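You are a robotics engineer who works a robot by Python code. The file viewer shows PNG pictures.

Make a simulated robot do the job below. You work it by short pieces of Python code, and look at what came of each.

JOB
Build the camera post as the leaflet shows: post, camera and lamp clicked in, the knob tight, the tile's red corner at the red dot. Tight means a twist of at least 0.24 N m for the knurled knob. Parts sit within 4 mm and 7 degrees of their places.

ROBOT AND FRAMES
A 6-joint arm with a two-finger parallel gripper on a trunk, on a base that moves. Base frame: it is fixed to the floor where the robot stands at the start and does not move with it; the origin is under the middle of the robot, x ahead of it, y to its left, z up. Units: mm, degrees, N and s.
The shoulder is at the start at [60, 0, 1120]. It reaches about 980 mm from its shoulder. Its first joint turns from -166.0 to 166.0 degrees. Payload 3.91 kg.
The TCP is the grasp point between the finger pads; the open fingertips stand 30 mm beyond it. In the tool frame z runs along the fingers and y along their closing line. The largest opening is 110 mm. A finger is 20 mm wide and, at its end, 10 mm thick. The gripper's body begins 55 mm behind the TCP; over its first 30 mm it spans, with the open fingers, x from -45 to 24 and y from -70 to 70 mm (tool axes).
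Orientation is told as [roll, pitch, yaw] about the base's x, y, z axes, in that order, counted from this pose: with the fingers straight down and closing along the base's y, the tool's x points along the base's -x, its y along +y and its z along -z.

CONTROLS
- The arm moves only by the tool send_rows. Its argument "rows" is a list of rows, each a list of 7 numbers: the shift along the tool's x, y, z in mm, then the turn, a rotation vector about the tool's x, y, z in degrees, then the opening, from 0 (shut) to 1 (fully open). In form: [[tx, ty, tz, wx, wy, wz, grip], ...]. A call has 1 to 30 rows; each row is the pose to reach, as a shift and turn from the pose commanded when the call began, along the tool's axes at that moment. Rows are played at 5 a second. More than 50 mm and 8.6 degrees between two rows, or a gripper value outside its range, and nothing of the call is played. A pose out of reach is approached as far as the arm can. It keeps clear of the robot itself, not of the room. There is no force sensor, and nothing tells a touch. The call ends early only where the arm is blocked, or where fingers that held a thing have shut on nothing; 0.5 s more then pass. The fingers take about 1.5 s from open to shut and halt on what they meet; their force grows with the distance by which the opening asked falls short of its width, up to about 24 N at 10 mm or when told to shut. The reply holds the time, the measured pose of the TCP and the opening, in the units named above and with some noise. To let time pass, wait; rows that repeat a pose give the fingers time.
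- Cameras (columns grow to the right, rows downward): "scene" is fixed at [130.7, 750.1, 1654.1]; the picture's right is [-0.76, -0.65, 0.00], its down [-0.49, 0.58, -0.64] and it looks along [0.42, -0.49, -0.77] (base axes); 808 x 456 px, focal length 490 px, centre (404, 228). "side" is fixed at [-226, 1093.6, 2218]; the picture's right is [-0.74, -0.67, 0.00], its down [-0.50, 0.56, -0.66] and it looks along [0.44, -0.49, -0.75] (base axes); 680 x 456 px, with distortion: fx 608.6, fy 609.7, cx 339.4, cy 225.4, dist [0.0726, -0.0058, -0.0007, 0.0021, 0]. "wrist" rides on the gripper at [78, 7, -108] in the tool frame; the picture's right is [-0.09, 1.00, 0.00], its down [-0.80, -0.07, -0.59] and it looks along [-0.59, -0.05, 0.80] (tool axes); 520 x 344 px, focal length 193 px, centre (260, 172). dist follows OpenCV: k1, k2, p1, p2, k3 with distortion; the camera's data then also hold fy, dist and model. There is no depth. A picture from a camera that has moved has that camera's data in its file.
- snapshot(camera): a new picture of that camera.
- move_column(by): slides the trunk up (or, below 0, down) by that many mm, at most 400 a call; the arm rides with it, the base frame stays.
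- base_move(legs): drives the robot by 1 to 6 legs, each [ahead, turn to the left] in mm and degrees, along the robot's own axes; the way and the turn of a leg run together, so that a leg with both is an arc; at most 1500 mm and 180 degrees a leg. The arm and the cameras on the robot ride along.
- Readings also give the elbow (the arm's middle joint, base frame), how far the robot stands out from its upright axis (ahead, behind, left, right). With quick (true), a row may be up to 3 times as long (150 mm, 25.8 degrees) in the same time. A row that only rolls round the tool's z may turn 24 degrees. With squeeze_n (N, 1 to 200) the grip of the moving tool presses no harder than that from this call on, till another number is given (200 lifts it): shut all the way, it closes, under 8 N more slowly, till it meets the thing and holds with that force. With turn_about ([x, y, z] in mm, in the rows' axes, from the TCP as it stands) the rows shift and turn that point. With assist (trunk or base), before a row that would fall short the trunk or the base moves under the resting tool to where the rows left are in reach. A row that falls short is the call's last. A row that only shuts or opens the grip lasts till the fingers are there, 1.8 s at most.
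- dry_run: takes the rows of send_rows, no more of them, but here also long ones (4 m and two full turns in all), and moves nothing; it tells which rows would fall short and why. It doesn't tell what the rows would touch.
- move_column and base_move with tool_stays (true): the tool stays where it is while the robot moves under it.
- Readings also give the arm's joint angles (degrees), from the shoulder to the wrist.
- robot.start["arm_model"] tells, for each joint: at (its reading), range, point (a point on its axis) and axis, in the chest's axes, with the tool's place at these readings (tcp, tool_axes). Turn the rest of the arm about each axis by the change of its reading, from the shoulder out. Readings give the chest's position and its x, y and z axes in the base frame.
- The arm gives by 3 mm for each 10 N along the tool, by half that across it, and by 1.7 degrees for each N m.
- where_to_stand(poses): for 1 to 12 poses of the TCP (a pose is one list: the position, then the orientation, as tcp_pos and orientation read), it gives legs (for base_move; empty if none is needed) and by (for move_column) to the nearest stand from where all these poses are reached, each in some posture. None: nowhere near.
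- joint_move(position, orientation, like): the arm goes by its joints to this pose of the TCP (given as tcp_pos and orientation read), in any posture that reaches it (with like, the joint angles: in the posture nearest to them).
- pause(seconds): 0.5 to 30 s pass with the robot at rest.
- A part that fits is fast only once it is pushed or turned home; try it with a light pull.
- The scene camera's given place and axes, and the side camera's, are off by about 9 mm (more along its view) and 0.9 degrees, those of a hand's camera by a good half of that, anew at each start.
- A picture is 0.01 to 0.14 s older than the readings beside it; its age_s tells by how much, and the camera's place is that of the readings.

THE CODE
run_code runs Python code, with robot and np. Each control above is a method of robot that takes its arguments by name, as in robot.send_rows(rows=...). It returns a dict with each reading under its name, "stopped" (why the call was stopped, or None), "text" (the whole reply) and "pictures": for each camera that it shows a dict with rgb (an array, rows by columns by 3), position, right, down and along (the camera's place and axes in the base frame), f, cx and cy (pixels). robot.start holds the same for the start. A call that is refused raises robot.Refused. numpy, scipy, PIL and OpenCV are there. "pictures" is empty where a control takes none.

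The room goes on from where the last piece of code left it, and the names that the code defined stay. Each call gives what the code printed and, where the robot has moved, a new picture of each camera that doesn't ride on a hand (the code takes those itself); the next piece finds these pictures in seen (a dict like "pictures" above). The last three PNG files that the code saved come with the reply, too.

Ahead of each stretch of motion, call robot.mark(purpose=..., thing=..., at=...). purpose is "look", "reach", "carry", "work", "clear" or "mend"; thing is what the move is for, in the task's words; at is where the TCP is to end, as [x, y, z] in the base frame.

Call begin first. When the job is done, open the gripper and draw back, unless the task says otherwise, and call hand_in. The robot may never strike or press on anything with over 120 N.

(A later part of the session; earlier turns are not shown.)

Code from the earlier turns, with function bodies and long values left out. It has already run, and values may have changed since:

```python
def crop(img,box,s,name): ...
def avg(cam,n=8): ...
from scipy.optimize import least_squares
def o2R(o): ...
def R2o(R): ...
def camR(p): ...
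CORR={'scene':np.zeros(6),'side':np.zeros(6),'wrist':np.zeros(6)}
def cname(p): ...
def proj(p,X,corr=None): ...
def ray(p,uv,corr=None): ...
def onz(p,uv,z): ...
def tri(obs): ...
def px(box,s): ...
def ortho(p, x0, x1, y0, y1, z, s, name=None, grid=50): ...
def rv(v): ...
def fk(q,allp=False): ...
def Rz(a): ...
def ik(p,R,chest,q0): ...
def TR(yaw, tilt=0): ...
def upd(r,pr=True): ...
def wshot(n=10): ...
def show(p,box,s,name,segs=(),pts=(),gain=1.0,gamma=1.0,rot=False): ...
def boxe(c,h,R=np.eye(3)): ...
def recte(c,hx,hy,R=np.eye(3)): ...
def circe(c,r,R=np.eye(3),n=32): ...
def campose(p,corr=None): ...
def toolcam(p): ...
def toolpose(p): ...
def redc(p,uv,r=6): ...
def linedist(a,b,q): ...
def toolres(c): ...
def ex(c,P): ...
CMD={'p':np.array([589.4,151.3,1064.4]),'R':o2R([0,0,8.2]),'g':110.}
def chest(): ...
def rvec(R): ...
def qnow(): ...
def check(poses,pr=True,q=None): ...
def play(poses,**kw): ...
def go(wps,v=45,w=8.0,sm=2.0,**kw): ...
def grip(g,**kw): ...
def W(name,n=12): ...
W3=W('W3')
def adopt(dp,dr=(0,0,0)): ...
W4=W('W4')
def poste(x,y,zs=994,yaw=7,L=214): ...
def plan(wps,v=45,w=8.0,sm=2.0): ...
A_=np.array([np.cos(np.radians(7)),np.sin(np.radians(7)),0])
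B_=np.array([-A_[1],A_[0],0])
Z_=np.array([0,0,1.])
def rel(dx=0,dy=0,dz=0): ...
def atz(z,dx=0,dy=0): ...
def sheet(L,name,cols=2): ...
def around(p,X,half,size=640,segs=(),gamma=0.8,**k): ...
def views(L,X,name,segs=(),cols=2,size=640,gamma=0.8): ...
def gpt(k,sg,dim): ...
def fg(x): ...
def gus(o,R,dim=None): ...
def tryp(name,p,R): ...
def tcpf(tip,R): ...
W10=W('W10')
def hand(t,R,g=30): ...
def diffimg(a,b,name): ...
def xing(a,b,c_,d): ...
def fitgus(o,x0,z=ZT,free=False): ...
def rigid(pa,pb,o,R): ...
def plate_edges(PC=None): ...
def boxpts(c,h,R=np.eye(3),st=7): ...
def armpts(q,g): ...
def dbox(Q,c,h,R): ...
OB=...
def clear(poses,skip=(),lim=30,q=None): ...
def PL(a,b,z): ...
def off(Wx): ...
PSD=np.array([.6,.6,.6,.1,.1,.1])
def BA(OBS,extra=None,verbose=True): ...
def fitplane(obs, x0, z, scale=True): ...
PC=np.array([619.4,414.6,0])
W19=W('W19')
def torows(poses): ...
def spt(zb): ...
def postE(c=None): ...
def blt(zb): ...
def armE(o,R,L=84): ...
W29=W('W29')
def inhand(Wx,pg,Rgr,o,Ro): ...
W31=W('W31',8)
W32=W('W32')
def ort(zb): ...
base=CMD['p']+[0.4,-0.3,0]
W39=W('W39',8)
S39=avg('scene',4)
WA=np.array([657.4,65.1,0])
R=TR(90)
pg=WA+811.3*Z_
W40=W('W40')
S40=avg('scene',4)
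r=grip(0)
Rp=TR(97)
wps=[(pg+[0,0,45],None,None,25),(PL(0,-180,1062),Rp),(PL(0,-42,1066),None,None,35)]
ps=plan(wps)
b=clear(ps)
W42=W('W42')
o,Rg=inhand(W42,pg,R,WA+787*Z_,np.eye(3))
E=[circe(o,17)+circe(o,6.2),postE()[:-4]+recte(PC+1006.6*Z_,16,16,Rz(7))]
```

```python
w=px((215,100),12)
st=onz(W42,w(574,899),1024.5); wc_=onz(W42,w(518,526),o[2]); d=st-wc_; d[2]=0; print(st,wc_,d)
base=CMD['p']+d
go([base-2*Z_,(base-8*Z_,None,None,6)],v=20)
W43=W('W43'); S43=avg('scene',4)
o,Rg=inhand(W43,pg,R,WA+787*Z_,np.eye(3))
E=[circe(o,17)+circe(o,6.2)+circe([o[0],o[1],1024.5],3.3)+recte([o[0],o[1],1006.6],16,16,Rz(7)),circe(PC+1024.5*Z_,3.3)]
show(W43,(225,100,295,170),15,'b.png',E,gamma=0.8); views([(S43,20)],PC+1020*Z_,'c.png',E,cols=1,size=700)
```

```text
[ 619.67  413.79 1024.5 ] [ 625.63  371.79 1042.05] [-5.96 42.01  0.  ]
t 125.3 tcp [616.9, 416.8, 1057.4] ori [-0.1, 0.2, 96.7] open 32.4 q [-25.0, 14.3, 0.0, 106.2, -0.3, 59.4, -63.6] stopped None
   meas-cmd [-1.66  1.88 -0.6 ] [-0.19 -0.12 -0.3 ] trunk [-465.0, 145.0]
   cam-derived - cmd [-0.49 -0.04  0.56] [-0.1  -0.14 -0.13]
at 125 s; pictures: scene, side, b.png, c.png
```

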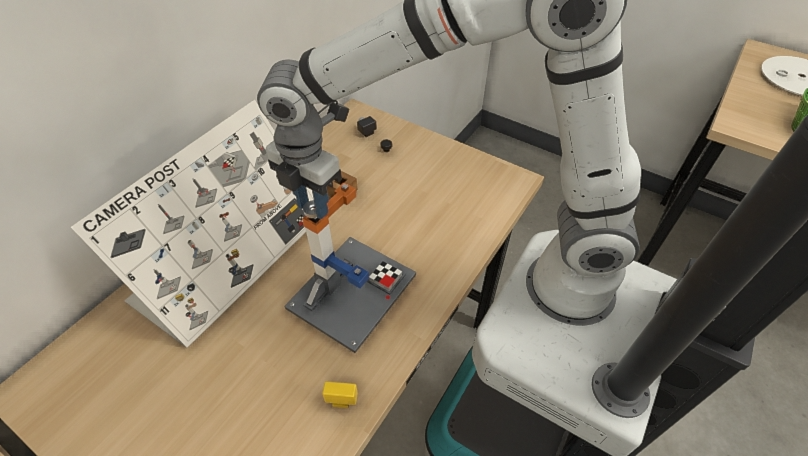

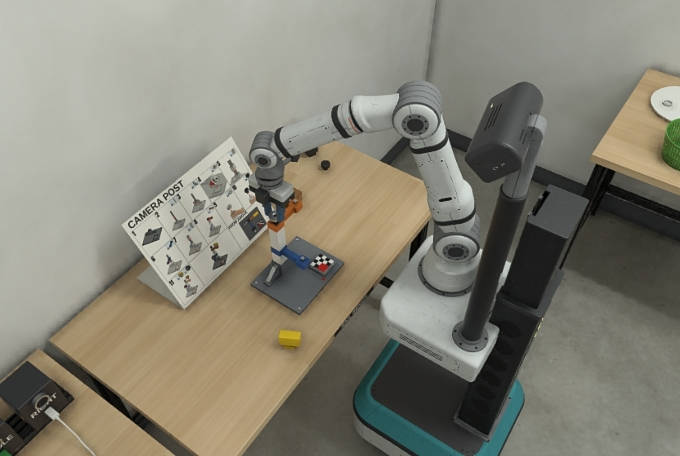

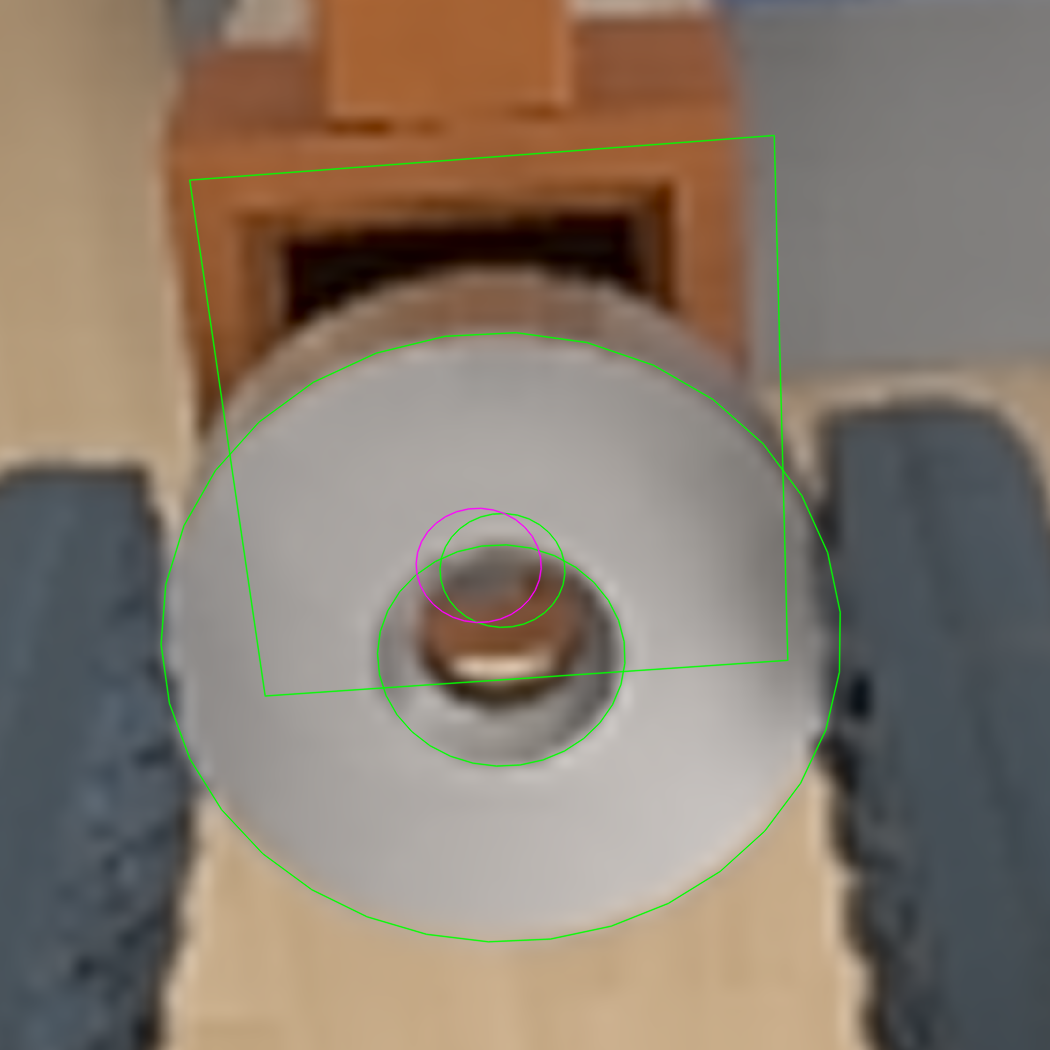

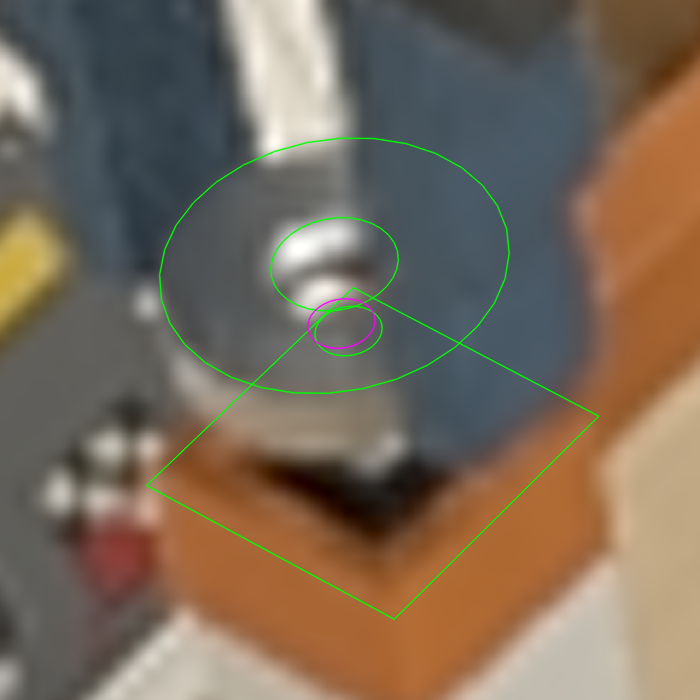

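```python
base=CMD['p']+1.3*A_-0.9*B_
go([(base-1*Z_,None,None,2),(base-19.5*Z_,None,None,5)],sm=1.5)
W44=W('W44'); S44=avg('scene',4)
o,Rg=inhand(W44,pg,R,WA+787*Z_,np.eye(3))
E=[circe(o,17)+circe(o,6.2)+circe([o[0],o[1],1024.5],3.3)]
show(W44,(225,100,295,170),13,'b.png',E,gamma=0.8)
KN=np.array([820.2,6,0])
E=[circe(KN+803.5*Z_,15)+circe(KN+792*Z_,15)+circe(KN+780*Z_,8)]
vk=views([(W3,16),(W31,18),(W40,45),(S44,11),(W32,18),(W4,24)],KN+792*Z_,'a.png',E,gamma=0.55,cols=3,size=520)
```

```text
t 127.0 tcp [619.6, 415.0, 1037.3] ori [-0.1, 0.1, 96.7] open 32.4 q [-24.7, 15.7, 0.0, 107.6, -0.2, 56.6, -63.9] stopped None
   meas-cmd [-0.36  0.81 -1.2 ] [-0.09 -0.11 -0.3 ] trunk [-465.0, 145.0]
   cam-derived - cmd [-0.46  0.21  0.6 ] [-0.14 -0.18 -0.16]
at 127 s; pictures: scene, side, b.png, a.png
```

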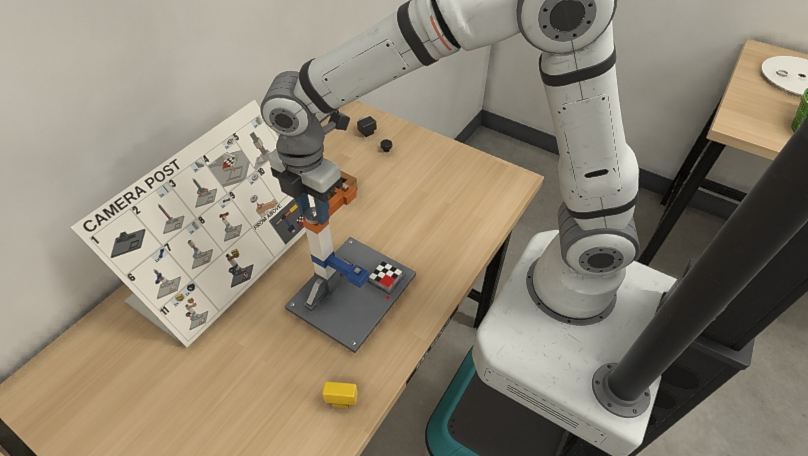

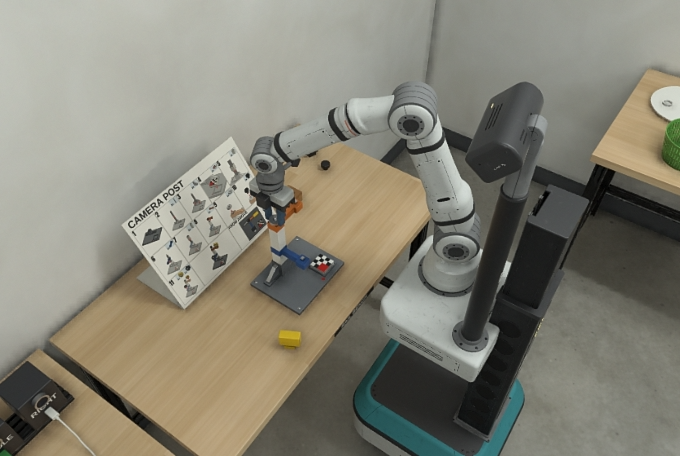

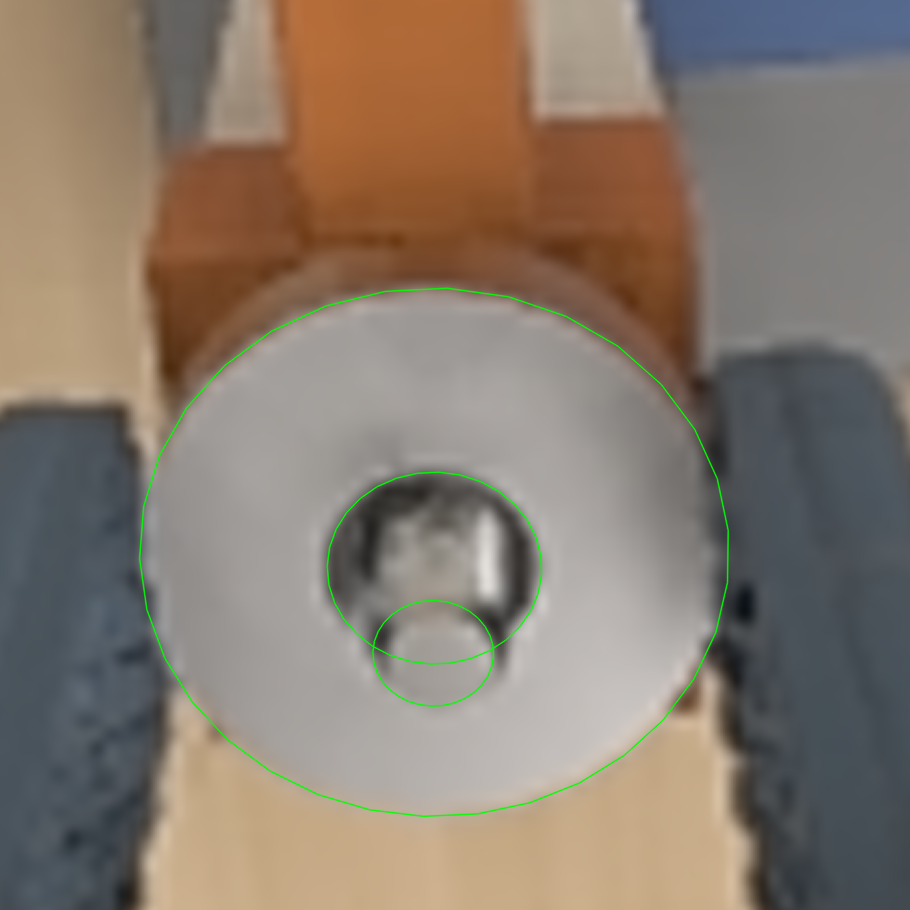

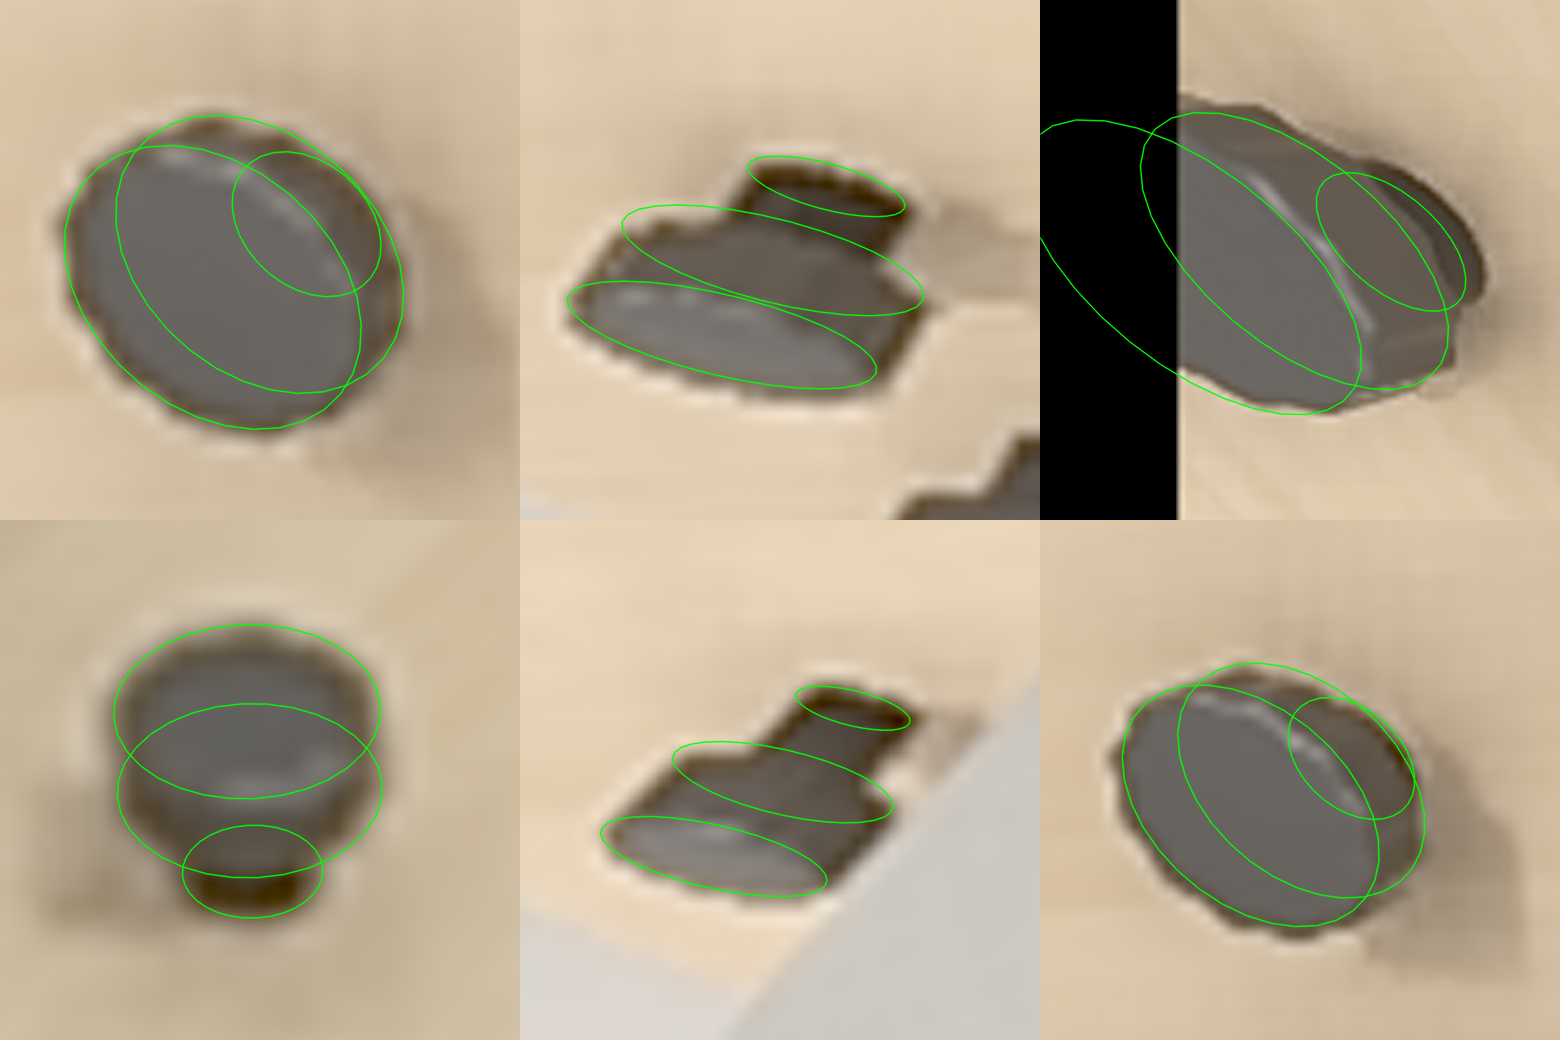

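```python
PS=CMD['p'].copy(); print(PS)
KN=np.array([820.6,5.8,0]); R=TR(140); pg=KN+818*Z_
wps=[(atz(1072),None,48,25),(PL(40,-90,1075),TR(105),50),(pg+[-10,25,100],R,52),(pg+[0,0,32],R,52,25)]
CMD['g']=48; ps=plan(wps); assert check(ps); b=clear(ps)
assert min([v[0] for k,v in b.items() if k[0]!='fingers']+[99])>15
robot.mark(purpose='clear',thing='washer',at=atz(1072).tolist())
play([(CMD['p'],CMD['R'],48)])
robot.mark(purpose='reach',thing='knob',at=pg.tolist())
go(wps)
W45=W('W45'); S45=avg('scene',4)
E=[circe(KN+803.5*Z_,15)+circe(KN+792*Z_,15)+circe(KN+780*Z_,8.5)]
show(W45,(0,0,520,344),3,'a.png'); ortho(W45,795,845,-19,31,803,18,'b.png',grid=10)
views([(S45,25)],PC+1010*Z_,'c.png',[circe(PC+1013.6*Z_,17)+circe(PC+1024.5*Z_,3.3)],cols=1,size=700)
```

```text
[ 619.96  414.19 1038.5 ]
rows 17 ok True err 0.0 min [ -25.   14.   85.   -0.   47. -154.] max [ 22.  48. 107.   0.  62. -64.] end [  22.   48.   85.   -0.   47. -154.]
clear {('fingers', 'post'): (9.2, 0), ('fingers', 'stud'): (18.1, 2), ('fingers', 'orange'): (9.5, 0), ('fingers', 'orpeg'): (21.6, 4), ('fingers', 'knob'): (16.3, 16)}
t 127.8 tcp [618.2, 415.8, 1038.1] ori [-0.1, 0.1, 96.7] open 48.4 q [-24.7, 15.7, 0.0, 107.6, -0.2, 56.6, -63.9] stopped None
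   meas-cmd [-1.76  1.61 -0.4 ] [-0.09 -0.11 -0.3 ] trunk [-465.0, 145.0]
t 131.7 tcp [820.2, 5.3, 851.4] ori [0.2, 0.0, 139.7] open 51.5 q [22.3, 47.9, 0.0, 84.8, -0.3, 47.3, -153.7] stopped None
   meas-cmd [-0.4 -0.5  1.4] [-0.15  0.13 -0.3 ] trunk [-465.0, 145.0]
   cam-derived - cmd [0.06 0.52 2.16] [-0.2   0.05 -0.19]
at 132 s; pictures: scene, side, a.png, b.png, c.png
```

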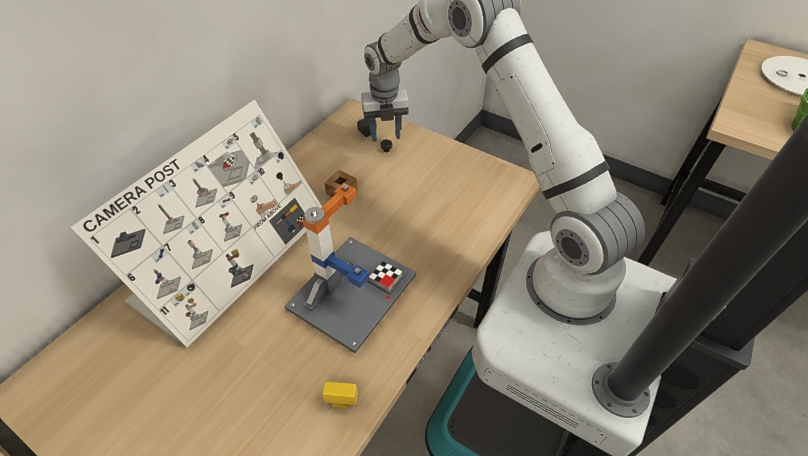

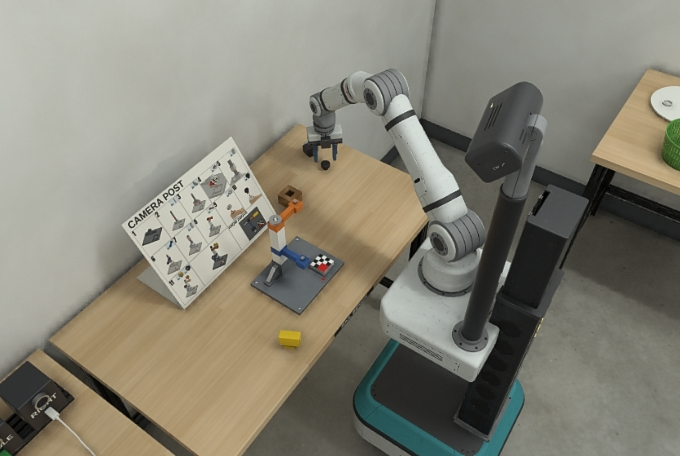

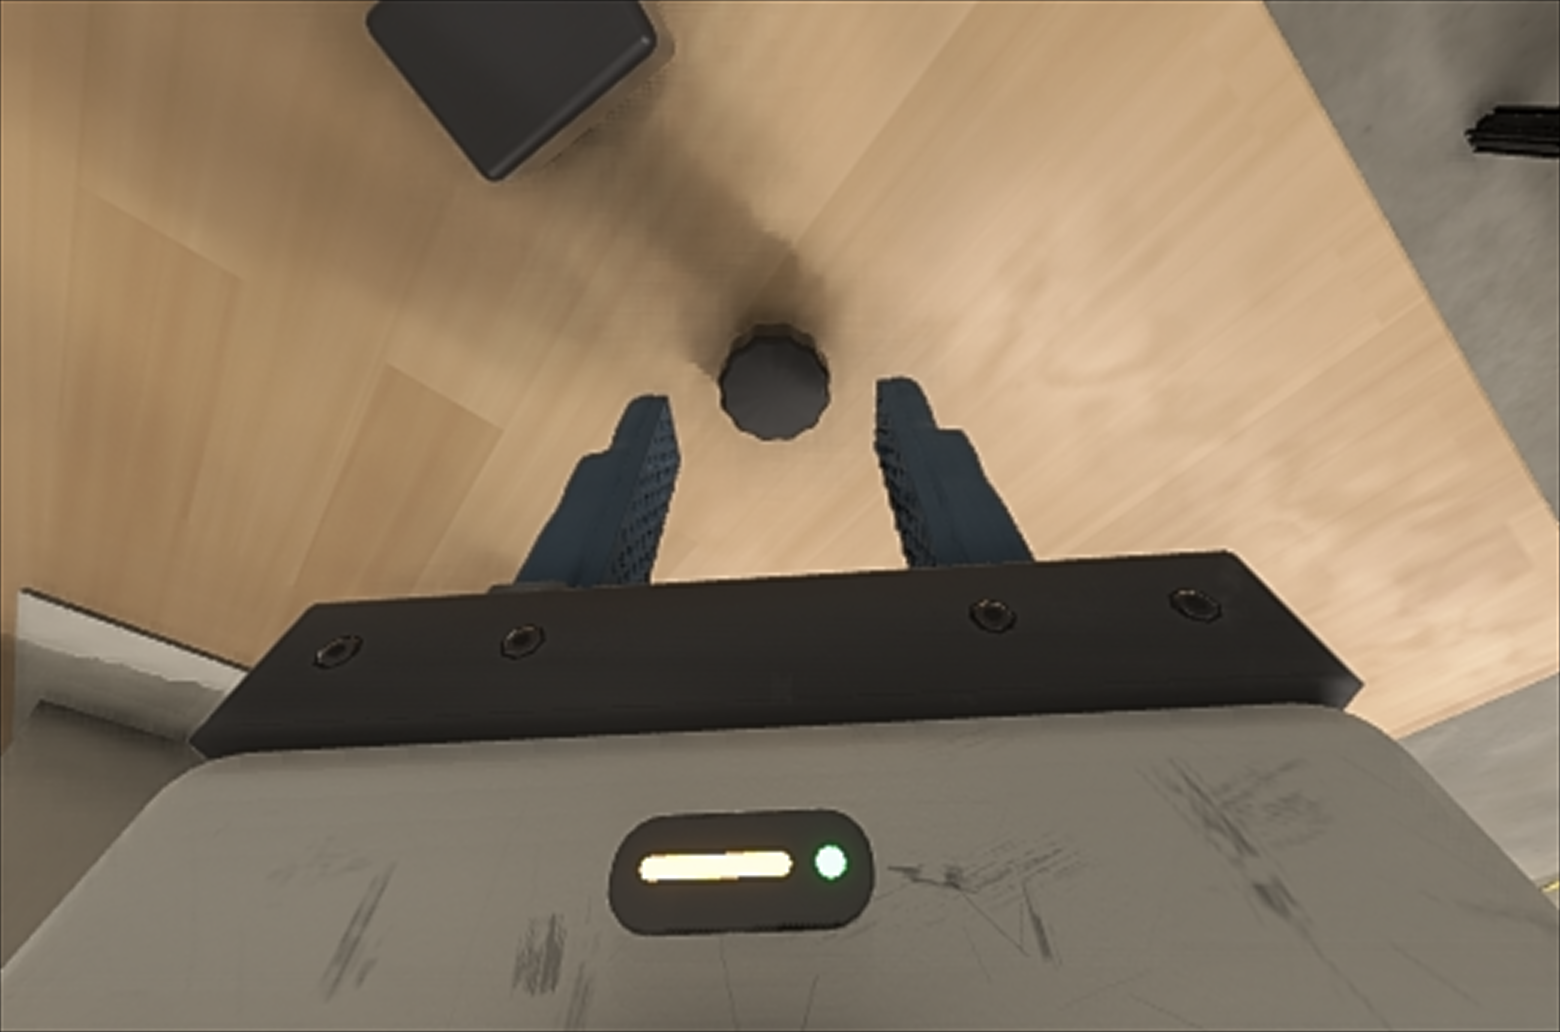

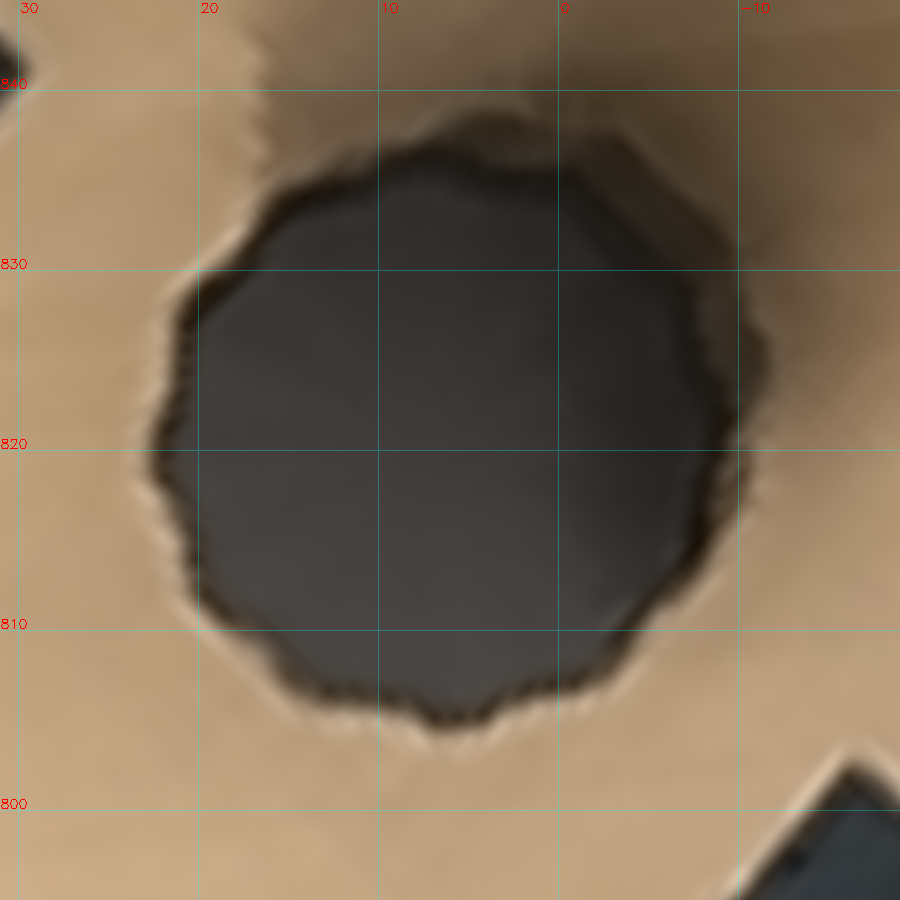

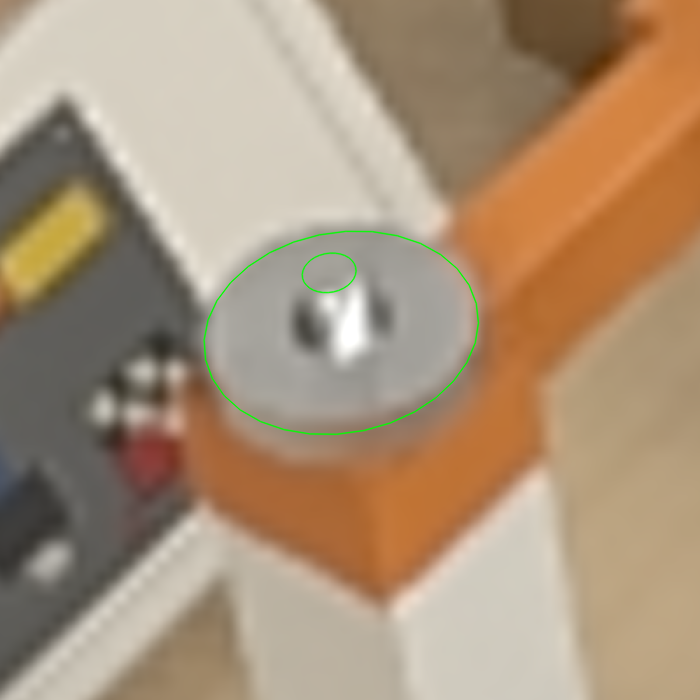

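```python
KN=np.array([820.8,5.9,0]); R=TR(138); pg=KN+818*Z_
go([(pg-0.8*Z_,R,46)],v=14)
r=grip(0); assert 27<r['opening']<34
W46=W('W46',8)
del OB['knob']
Rp=TR(196); PK=np.array([619.6,414.5,0])
wps=[(pg+[0,0,45],None,None,25),(PL(45,-110,1075),TR(188)),(PK+1082*Z_,Rp,None,35),(PK+1067*Z_,None,None,10)]
ps=plan(wps); assert check(ps); b=clear(ps)
robot.mark(purpose='carry',thing='knob',at=(PK+1060*Z_).tolist())
play(ps)
W47=W('W47'); S47=avg('scene',4)
o,Rg=inhand(W47,pg,R,KN+803.3*Z_,np.eye(3))
E=[circe(o,16)+circe(o-11.3*Z_,16)+circe(o-23.5*Z_,8.5),circe([o[0],o[1],1014],17)+recte([o[0],o[1],1007],16,16,Rz(7))]
show(W47,(0,0,520,344),3,'a.png'); show(W47,(220,95,300,180),13,'b.png',E,gamma=0.7); views([(S47,20)],PC+1025*Z_,'c.png',E,cols=1,size=700)
```

```text
t 133.2 tcp [821.3, 6.0, 817.8] ori [0.2, 0.0, 138.1] open 46.0 q [22.2, 51.1, 0.0, 84.8, -0.3, 44.3, -152.1] stopped None
   meas-cmd [0.5 0.1 0.6] [-0.15  0.13  0.1 ] trunk [-465.0, 145.0]
t 134.1 tcp [819.5, 6.1, 818.1] ori [-0.2, 0.1, 138.2] open 30.6 q [22.4, 50.9, 0.0, 85.1, 0.3, 43.9, -152.7] stopped None
   meas-cmd [-1.3  0.2  0.9] [ 0.08 -0.21  0.2 ] trunk [-465.0, 145.0]
   cam-derived - cmd [-0.94 -0.18  1.55] [ 0.16 -0.22  0.22]
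rows 18 ok True err 0.0 min [ -25.   13.   85.   -0.   45. -169.] max [  22.   51.  105.    0.   63. -152.] end [ -25.   14.  105.    0.   61. -163.]
clear {('fingers', 'table'): (10.9, 0), ('fingers', 'stud'): (13.1, 17), ('fingers', 'post'): (30.0, 17)}
t 138.1 tcp [618.6, 414.5, 1067.3] ori [0.2, 0.0, -164.1] open 30.6 q [-24.8, 14.0, 0.0, 105.2, -0.3, 60.8, -162.9] stopped None
   meas-cmd [-1.   0.   0.3] [-0.19 -0.05 -0.1 ] trunk [-465.0, 145.0]
   cam-derived - cmd [ 1.43  0.51 -1.19] [-0.2  -0.18 -0.12]
at 138 s; pictures: scene, side, a.png, b.png, c.png
```

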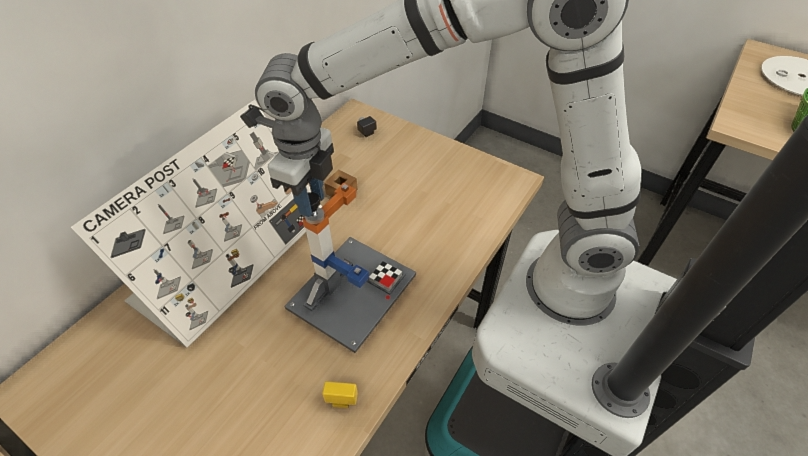

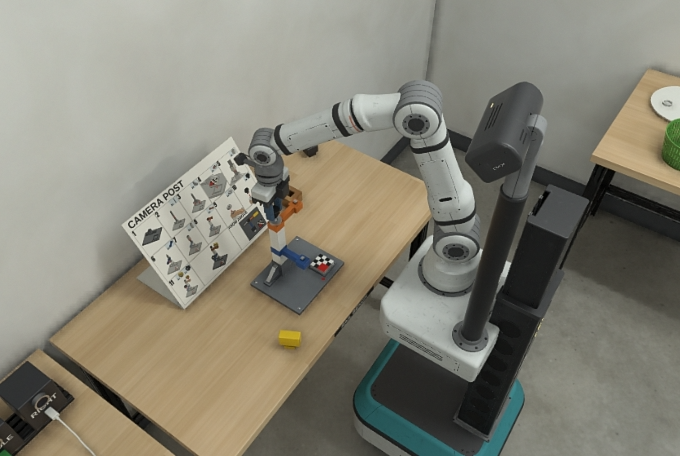

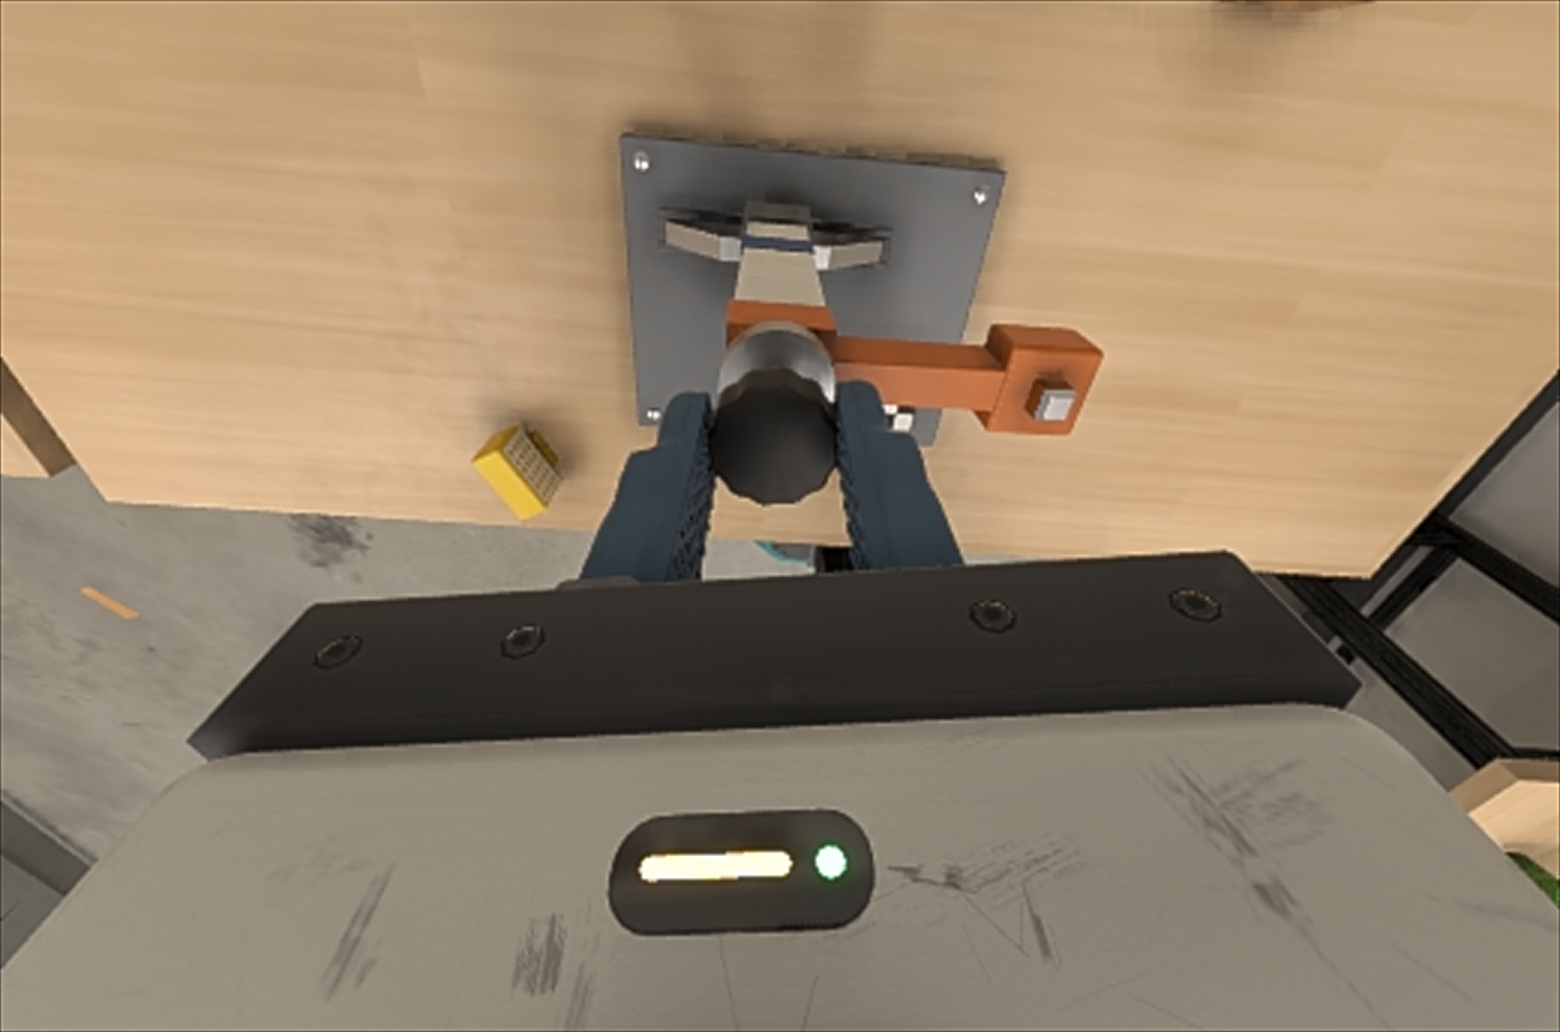

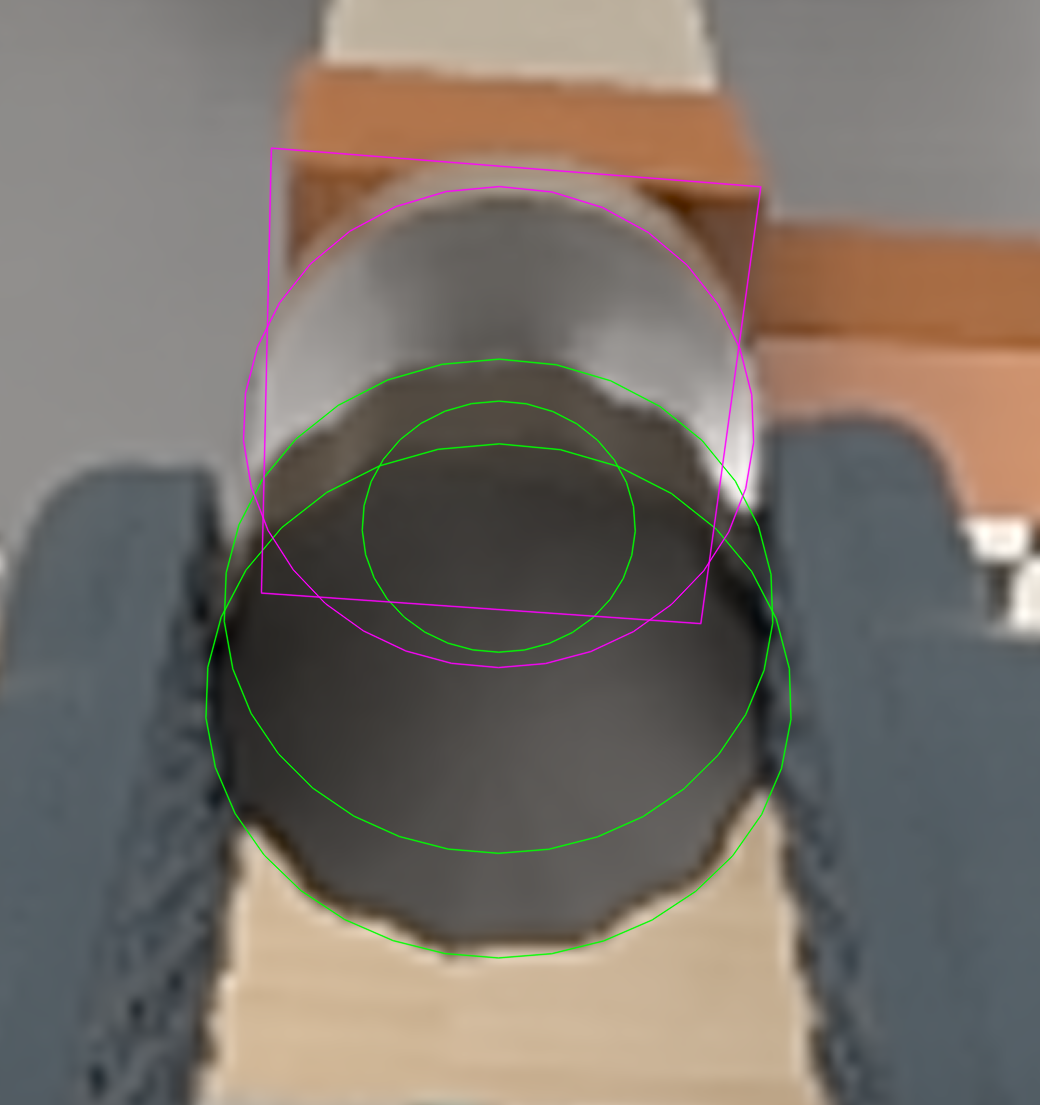

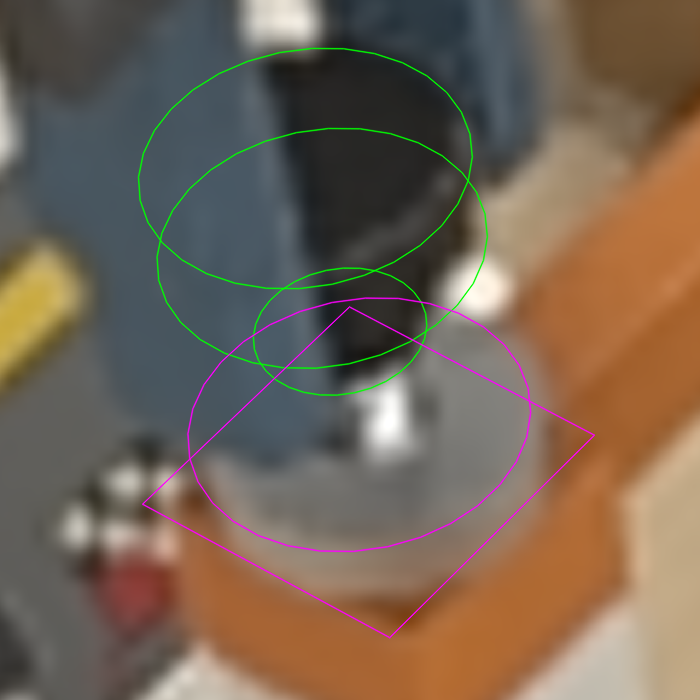

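```python
robot.mark(purpose='work',thing='knob',at=(PK+1053*Z_).tolist())
base=CMD['p']+[-0.6,-0.7,0]
go([(base-2*Z_,None,None,3),(base-10*Z_,None,None,4)],sm=1.5)
def refine(Wx,pts):
    # camera pose correction from known plate points
    def f(x):
        c=dict(CORR); c[Wx['id']]=x
        return np.r_[np.concatenate([(proj(Wx,X,c)-uv)/0.3 for X,uv in pts]),x/PSD]
    return least_squares(f,np.zeros(6)).x
def knobview(n,name='b.png'):
    Wx=W(n); Sx=avg('scene',4)
    o,Rg=inhand(Wx,pg,R,KN+803.3*Z_,np.eye(3))
    E=[circe(o,16),circe([o[0],o[1],1014],17)+recte([o[0],o[1],1007],16,16,Rz(7))]
    sheet([show(Wx,(220,95,300,175),9,None,E,gamma=0.7),around(Sx,PC+1025*Z_,20,720)[0]],name)
    p_,R_=fk(qnow()); cp,cR=chest(); print('   fk',cp+cR@p_,R2o(cR@R_))
    return Wx
W48=knobview('W48')
```

```text
t 139.4 tcp [618.4, 415.0, 1058.0] ori [0.0, 0.0, -164.1] open 30.6 q [-24.7, 14.4, 0.0, 106.2, -0.1, 59.4, -163.1] stopped None
   meas-cmd [-0.6  1.2  1. ] [ 0.   0.  -0.1] trunk [-465.0, 145.0]
   cam-derived - cmd [-0.4   0.86  1.25] [-0.06 -0.12 -0.19]
   fk [ 617.72  413.48 1057.42] [   0.08    0.03 -164.  ]
at 139 s; pictures: scene, side, b.png
```

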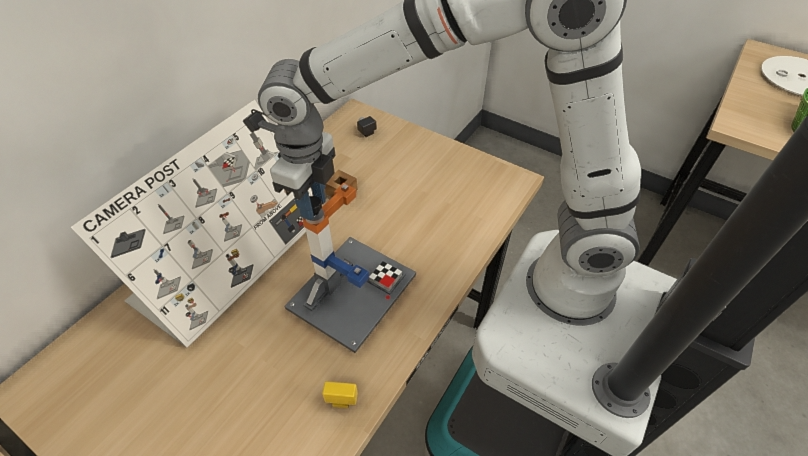

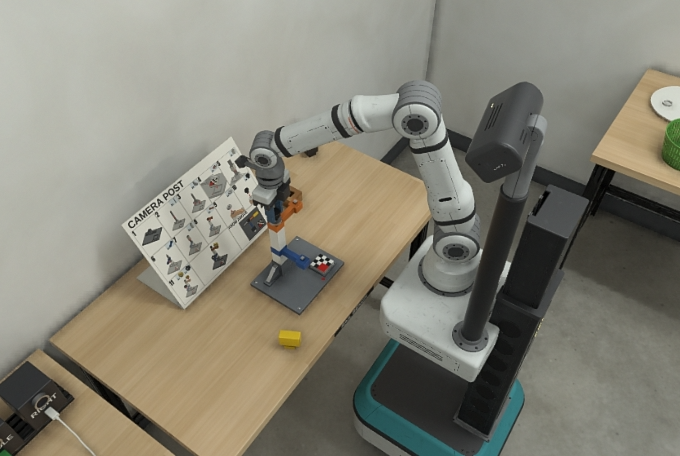

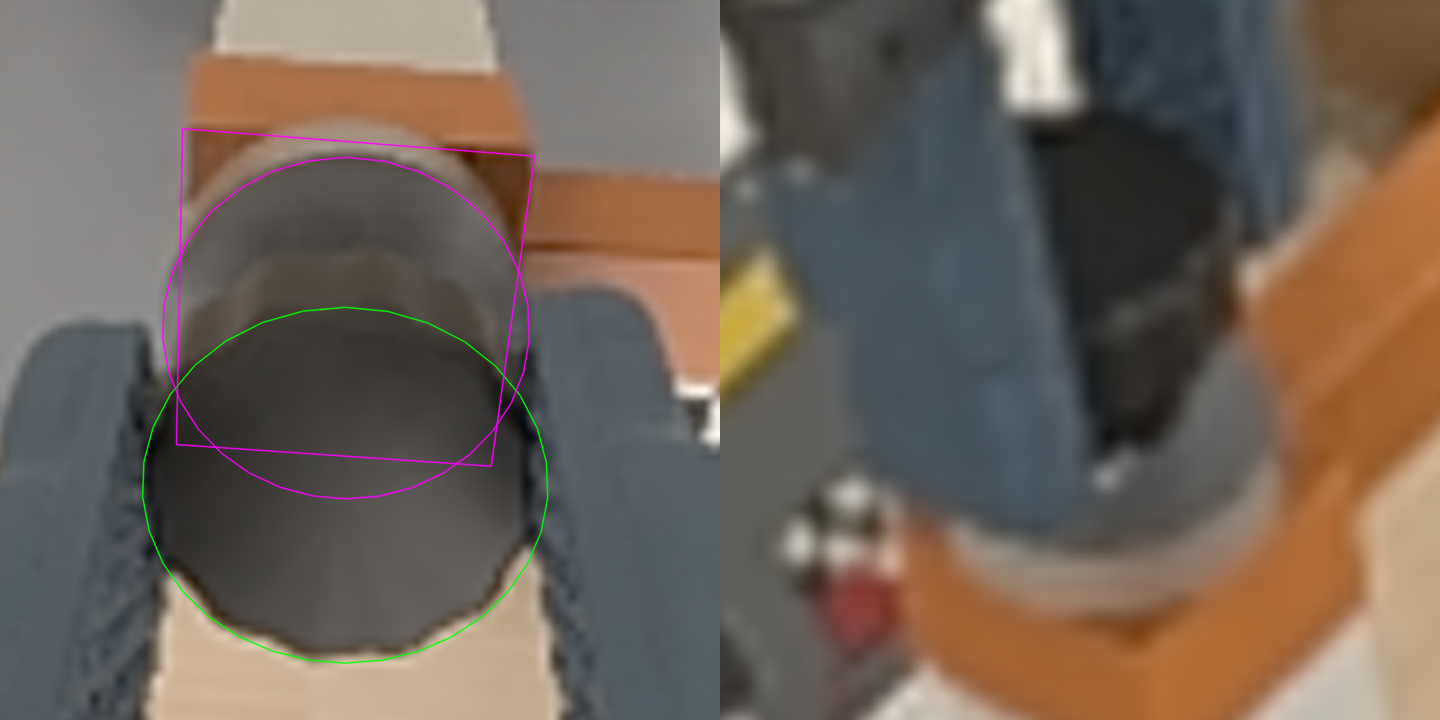

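```python
def spin(deg,dz=0,g=None,rate=20,dxy=(0,0)):
    # pure roll about the tool's z (positive = clockwise seen from above)
    n=max(1,int(np.ceil(abs(deg)/rate))); wts=np.ones(n+1) if n>1 else np.ones(1)
    if n>1: wts[[0,-1]]=0.5
    s=np.cumsum(wts)/wts.sum(); g=CMD['g'] if g is None else g
    return play([(CMD['p']+np.array([dxy[0],dxy[1],dz])*k,CMD['R']@Rz(deg*k),g) for k in s])
CMD['p']=CMD['p'].copy()
s=np.array([0.05,0.15,0.28,0.41,0.54,0.67,0.8,0.93,1.0])
r=play([(CMD['p']+np.array([0,0.4,-2.5])*min(1,k/0.15)-1.0*k*Z_,CMD['R']@Rz(150*k),0) for k in s])
W49=knobview('W49')
```

```text
t 141.6 tcp [619.0, 414.5, 1057.3] ori [0.1, -0.2, 46.1] open 30.6 q [-24.5, 14.6, 0.0, 106.1, 0.3, 59.3, -13.8] stopped None
   meas-cmd [-0.   0.3  3.8] [ 0.21 -0.07  0.1 ] trunk [-465.0, 145.0]
   cam-derived - cmd [1.84 0.74 3.59] [ 0.19 -0.01  0.25]
   fk [ 618.82  413.71 1056.35] [ 0.25 -0.06 46.29]
at 142 s; pictures: scene, side, b.png
```

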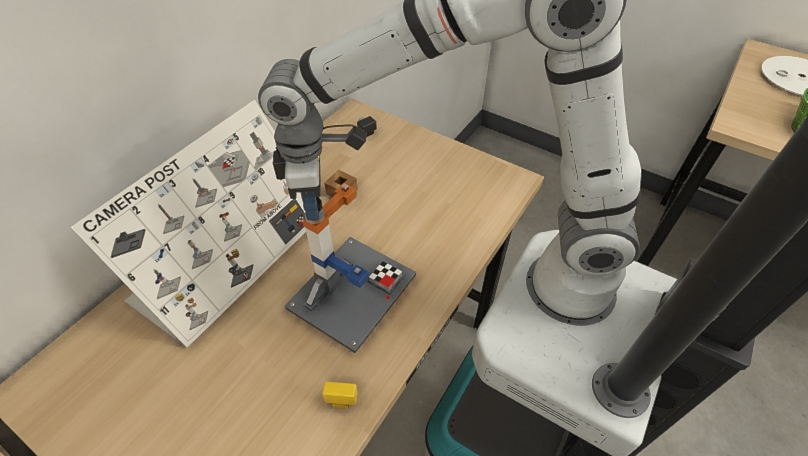

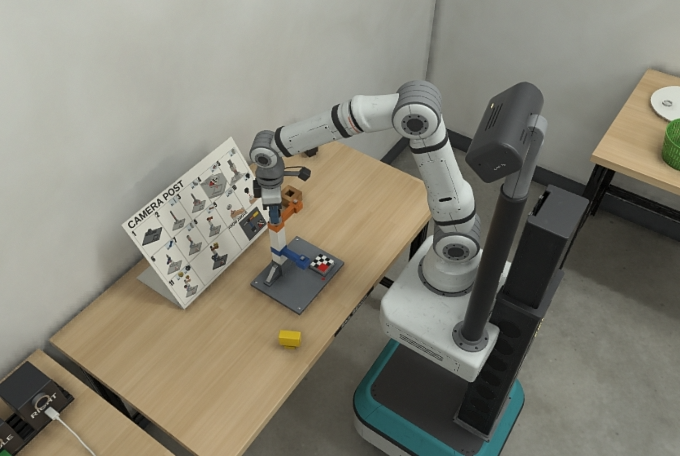

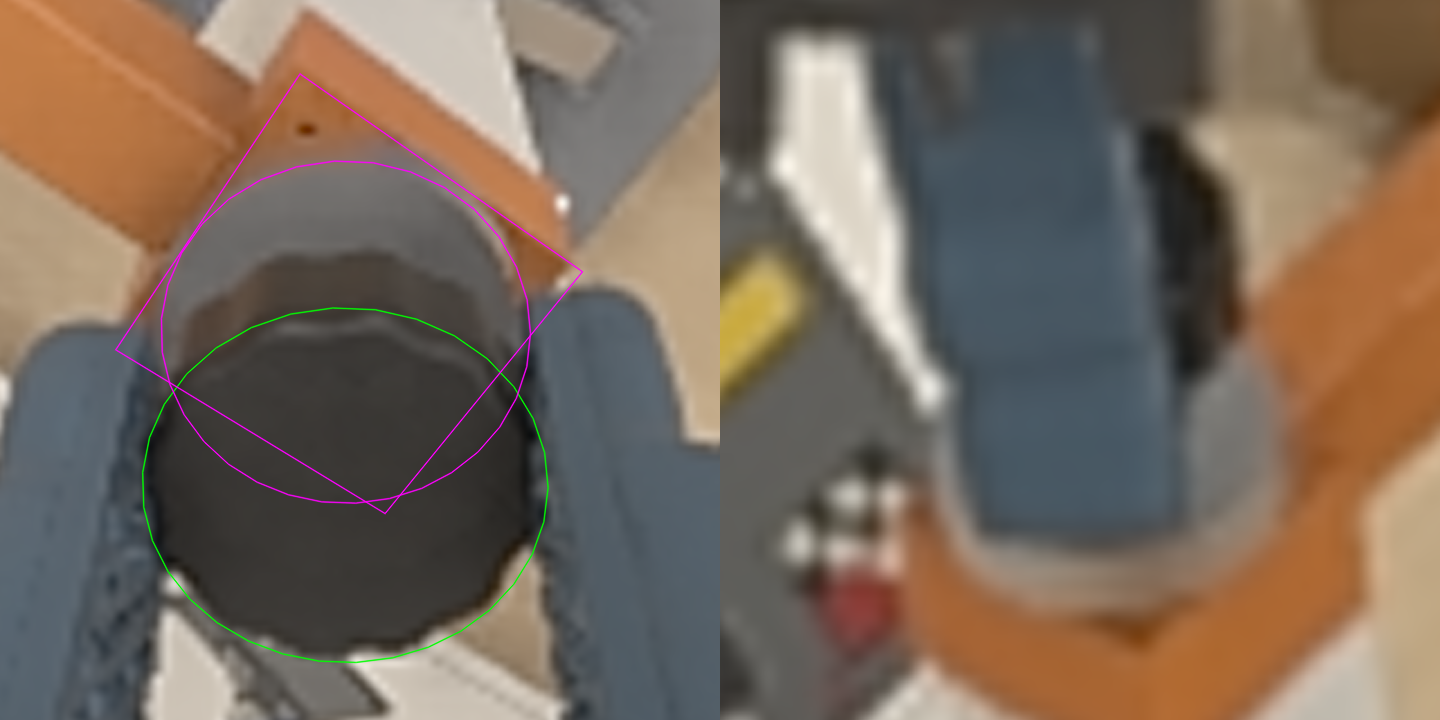

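```python
r=spin(178,dz=0,rate=22.5)
print(r['text'])
W50=knobview('W50')
```

```text
t 143.7 tcp [618.0, 414.4, 1056.2] ori [0.1, -0.3, -131.8] open 30.1 q [-24.7, 14.7, 0.0, 106.0, -0.2, 59.5, 164.7] stopped None
   meas-cmd [-1.   0.2  2.7] [-0.29  0.13  0.2 ] trunk [-465.0, 145.0]
clock: 143.7
tcp_pos: [618.0, 414.4, 1056.2]
orientation: [0.1, -0.3, -131.8]
opening: 30.1
joint angles: [-24.7, 14.7, 0.0, 106.0, -0.2, 59.5, 164.7]
elbow: [335.0, 232.7, 1419.1]
joints allow a turn about the tool's z of: [0.0, -330.0]
trunk travel left (down, up): [-465.0, 145.0]
robot x, y, heading: [159.2, 147.4, 8.2]
stands out: [581.0, 260.0, 266.0, 263.0]
chest position: [160.2, 150.0, 1041.2]
chest axes: [[0.99, 0.1413, 0.0006], [-0.1413, 0.99, 0.0002], [-0.0006, -0.0003, 1.0]]
   cam-derived - cmd [-0.83 -0.49  3.38] [-0.24  0.16  0.09]
   fk [ 618.72  413.76 1056.11] [   0.11   -0.24 -131.75]
at 144 s; pictures: scene, side, b.png
```

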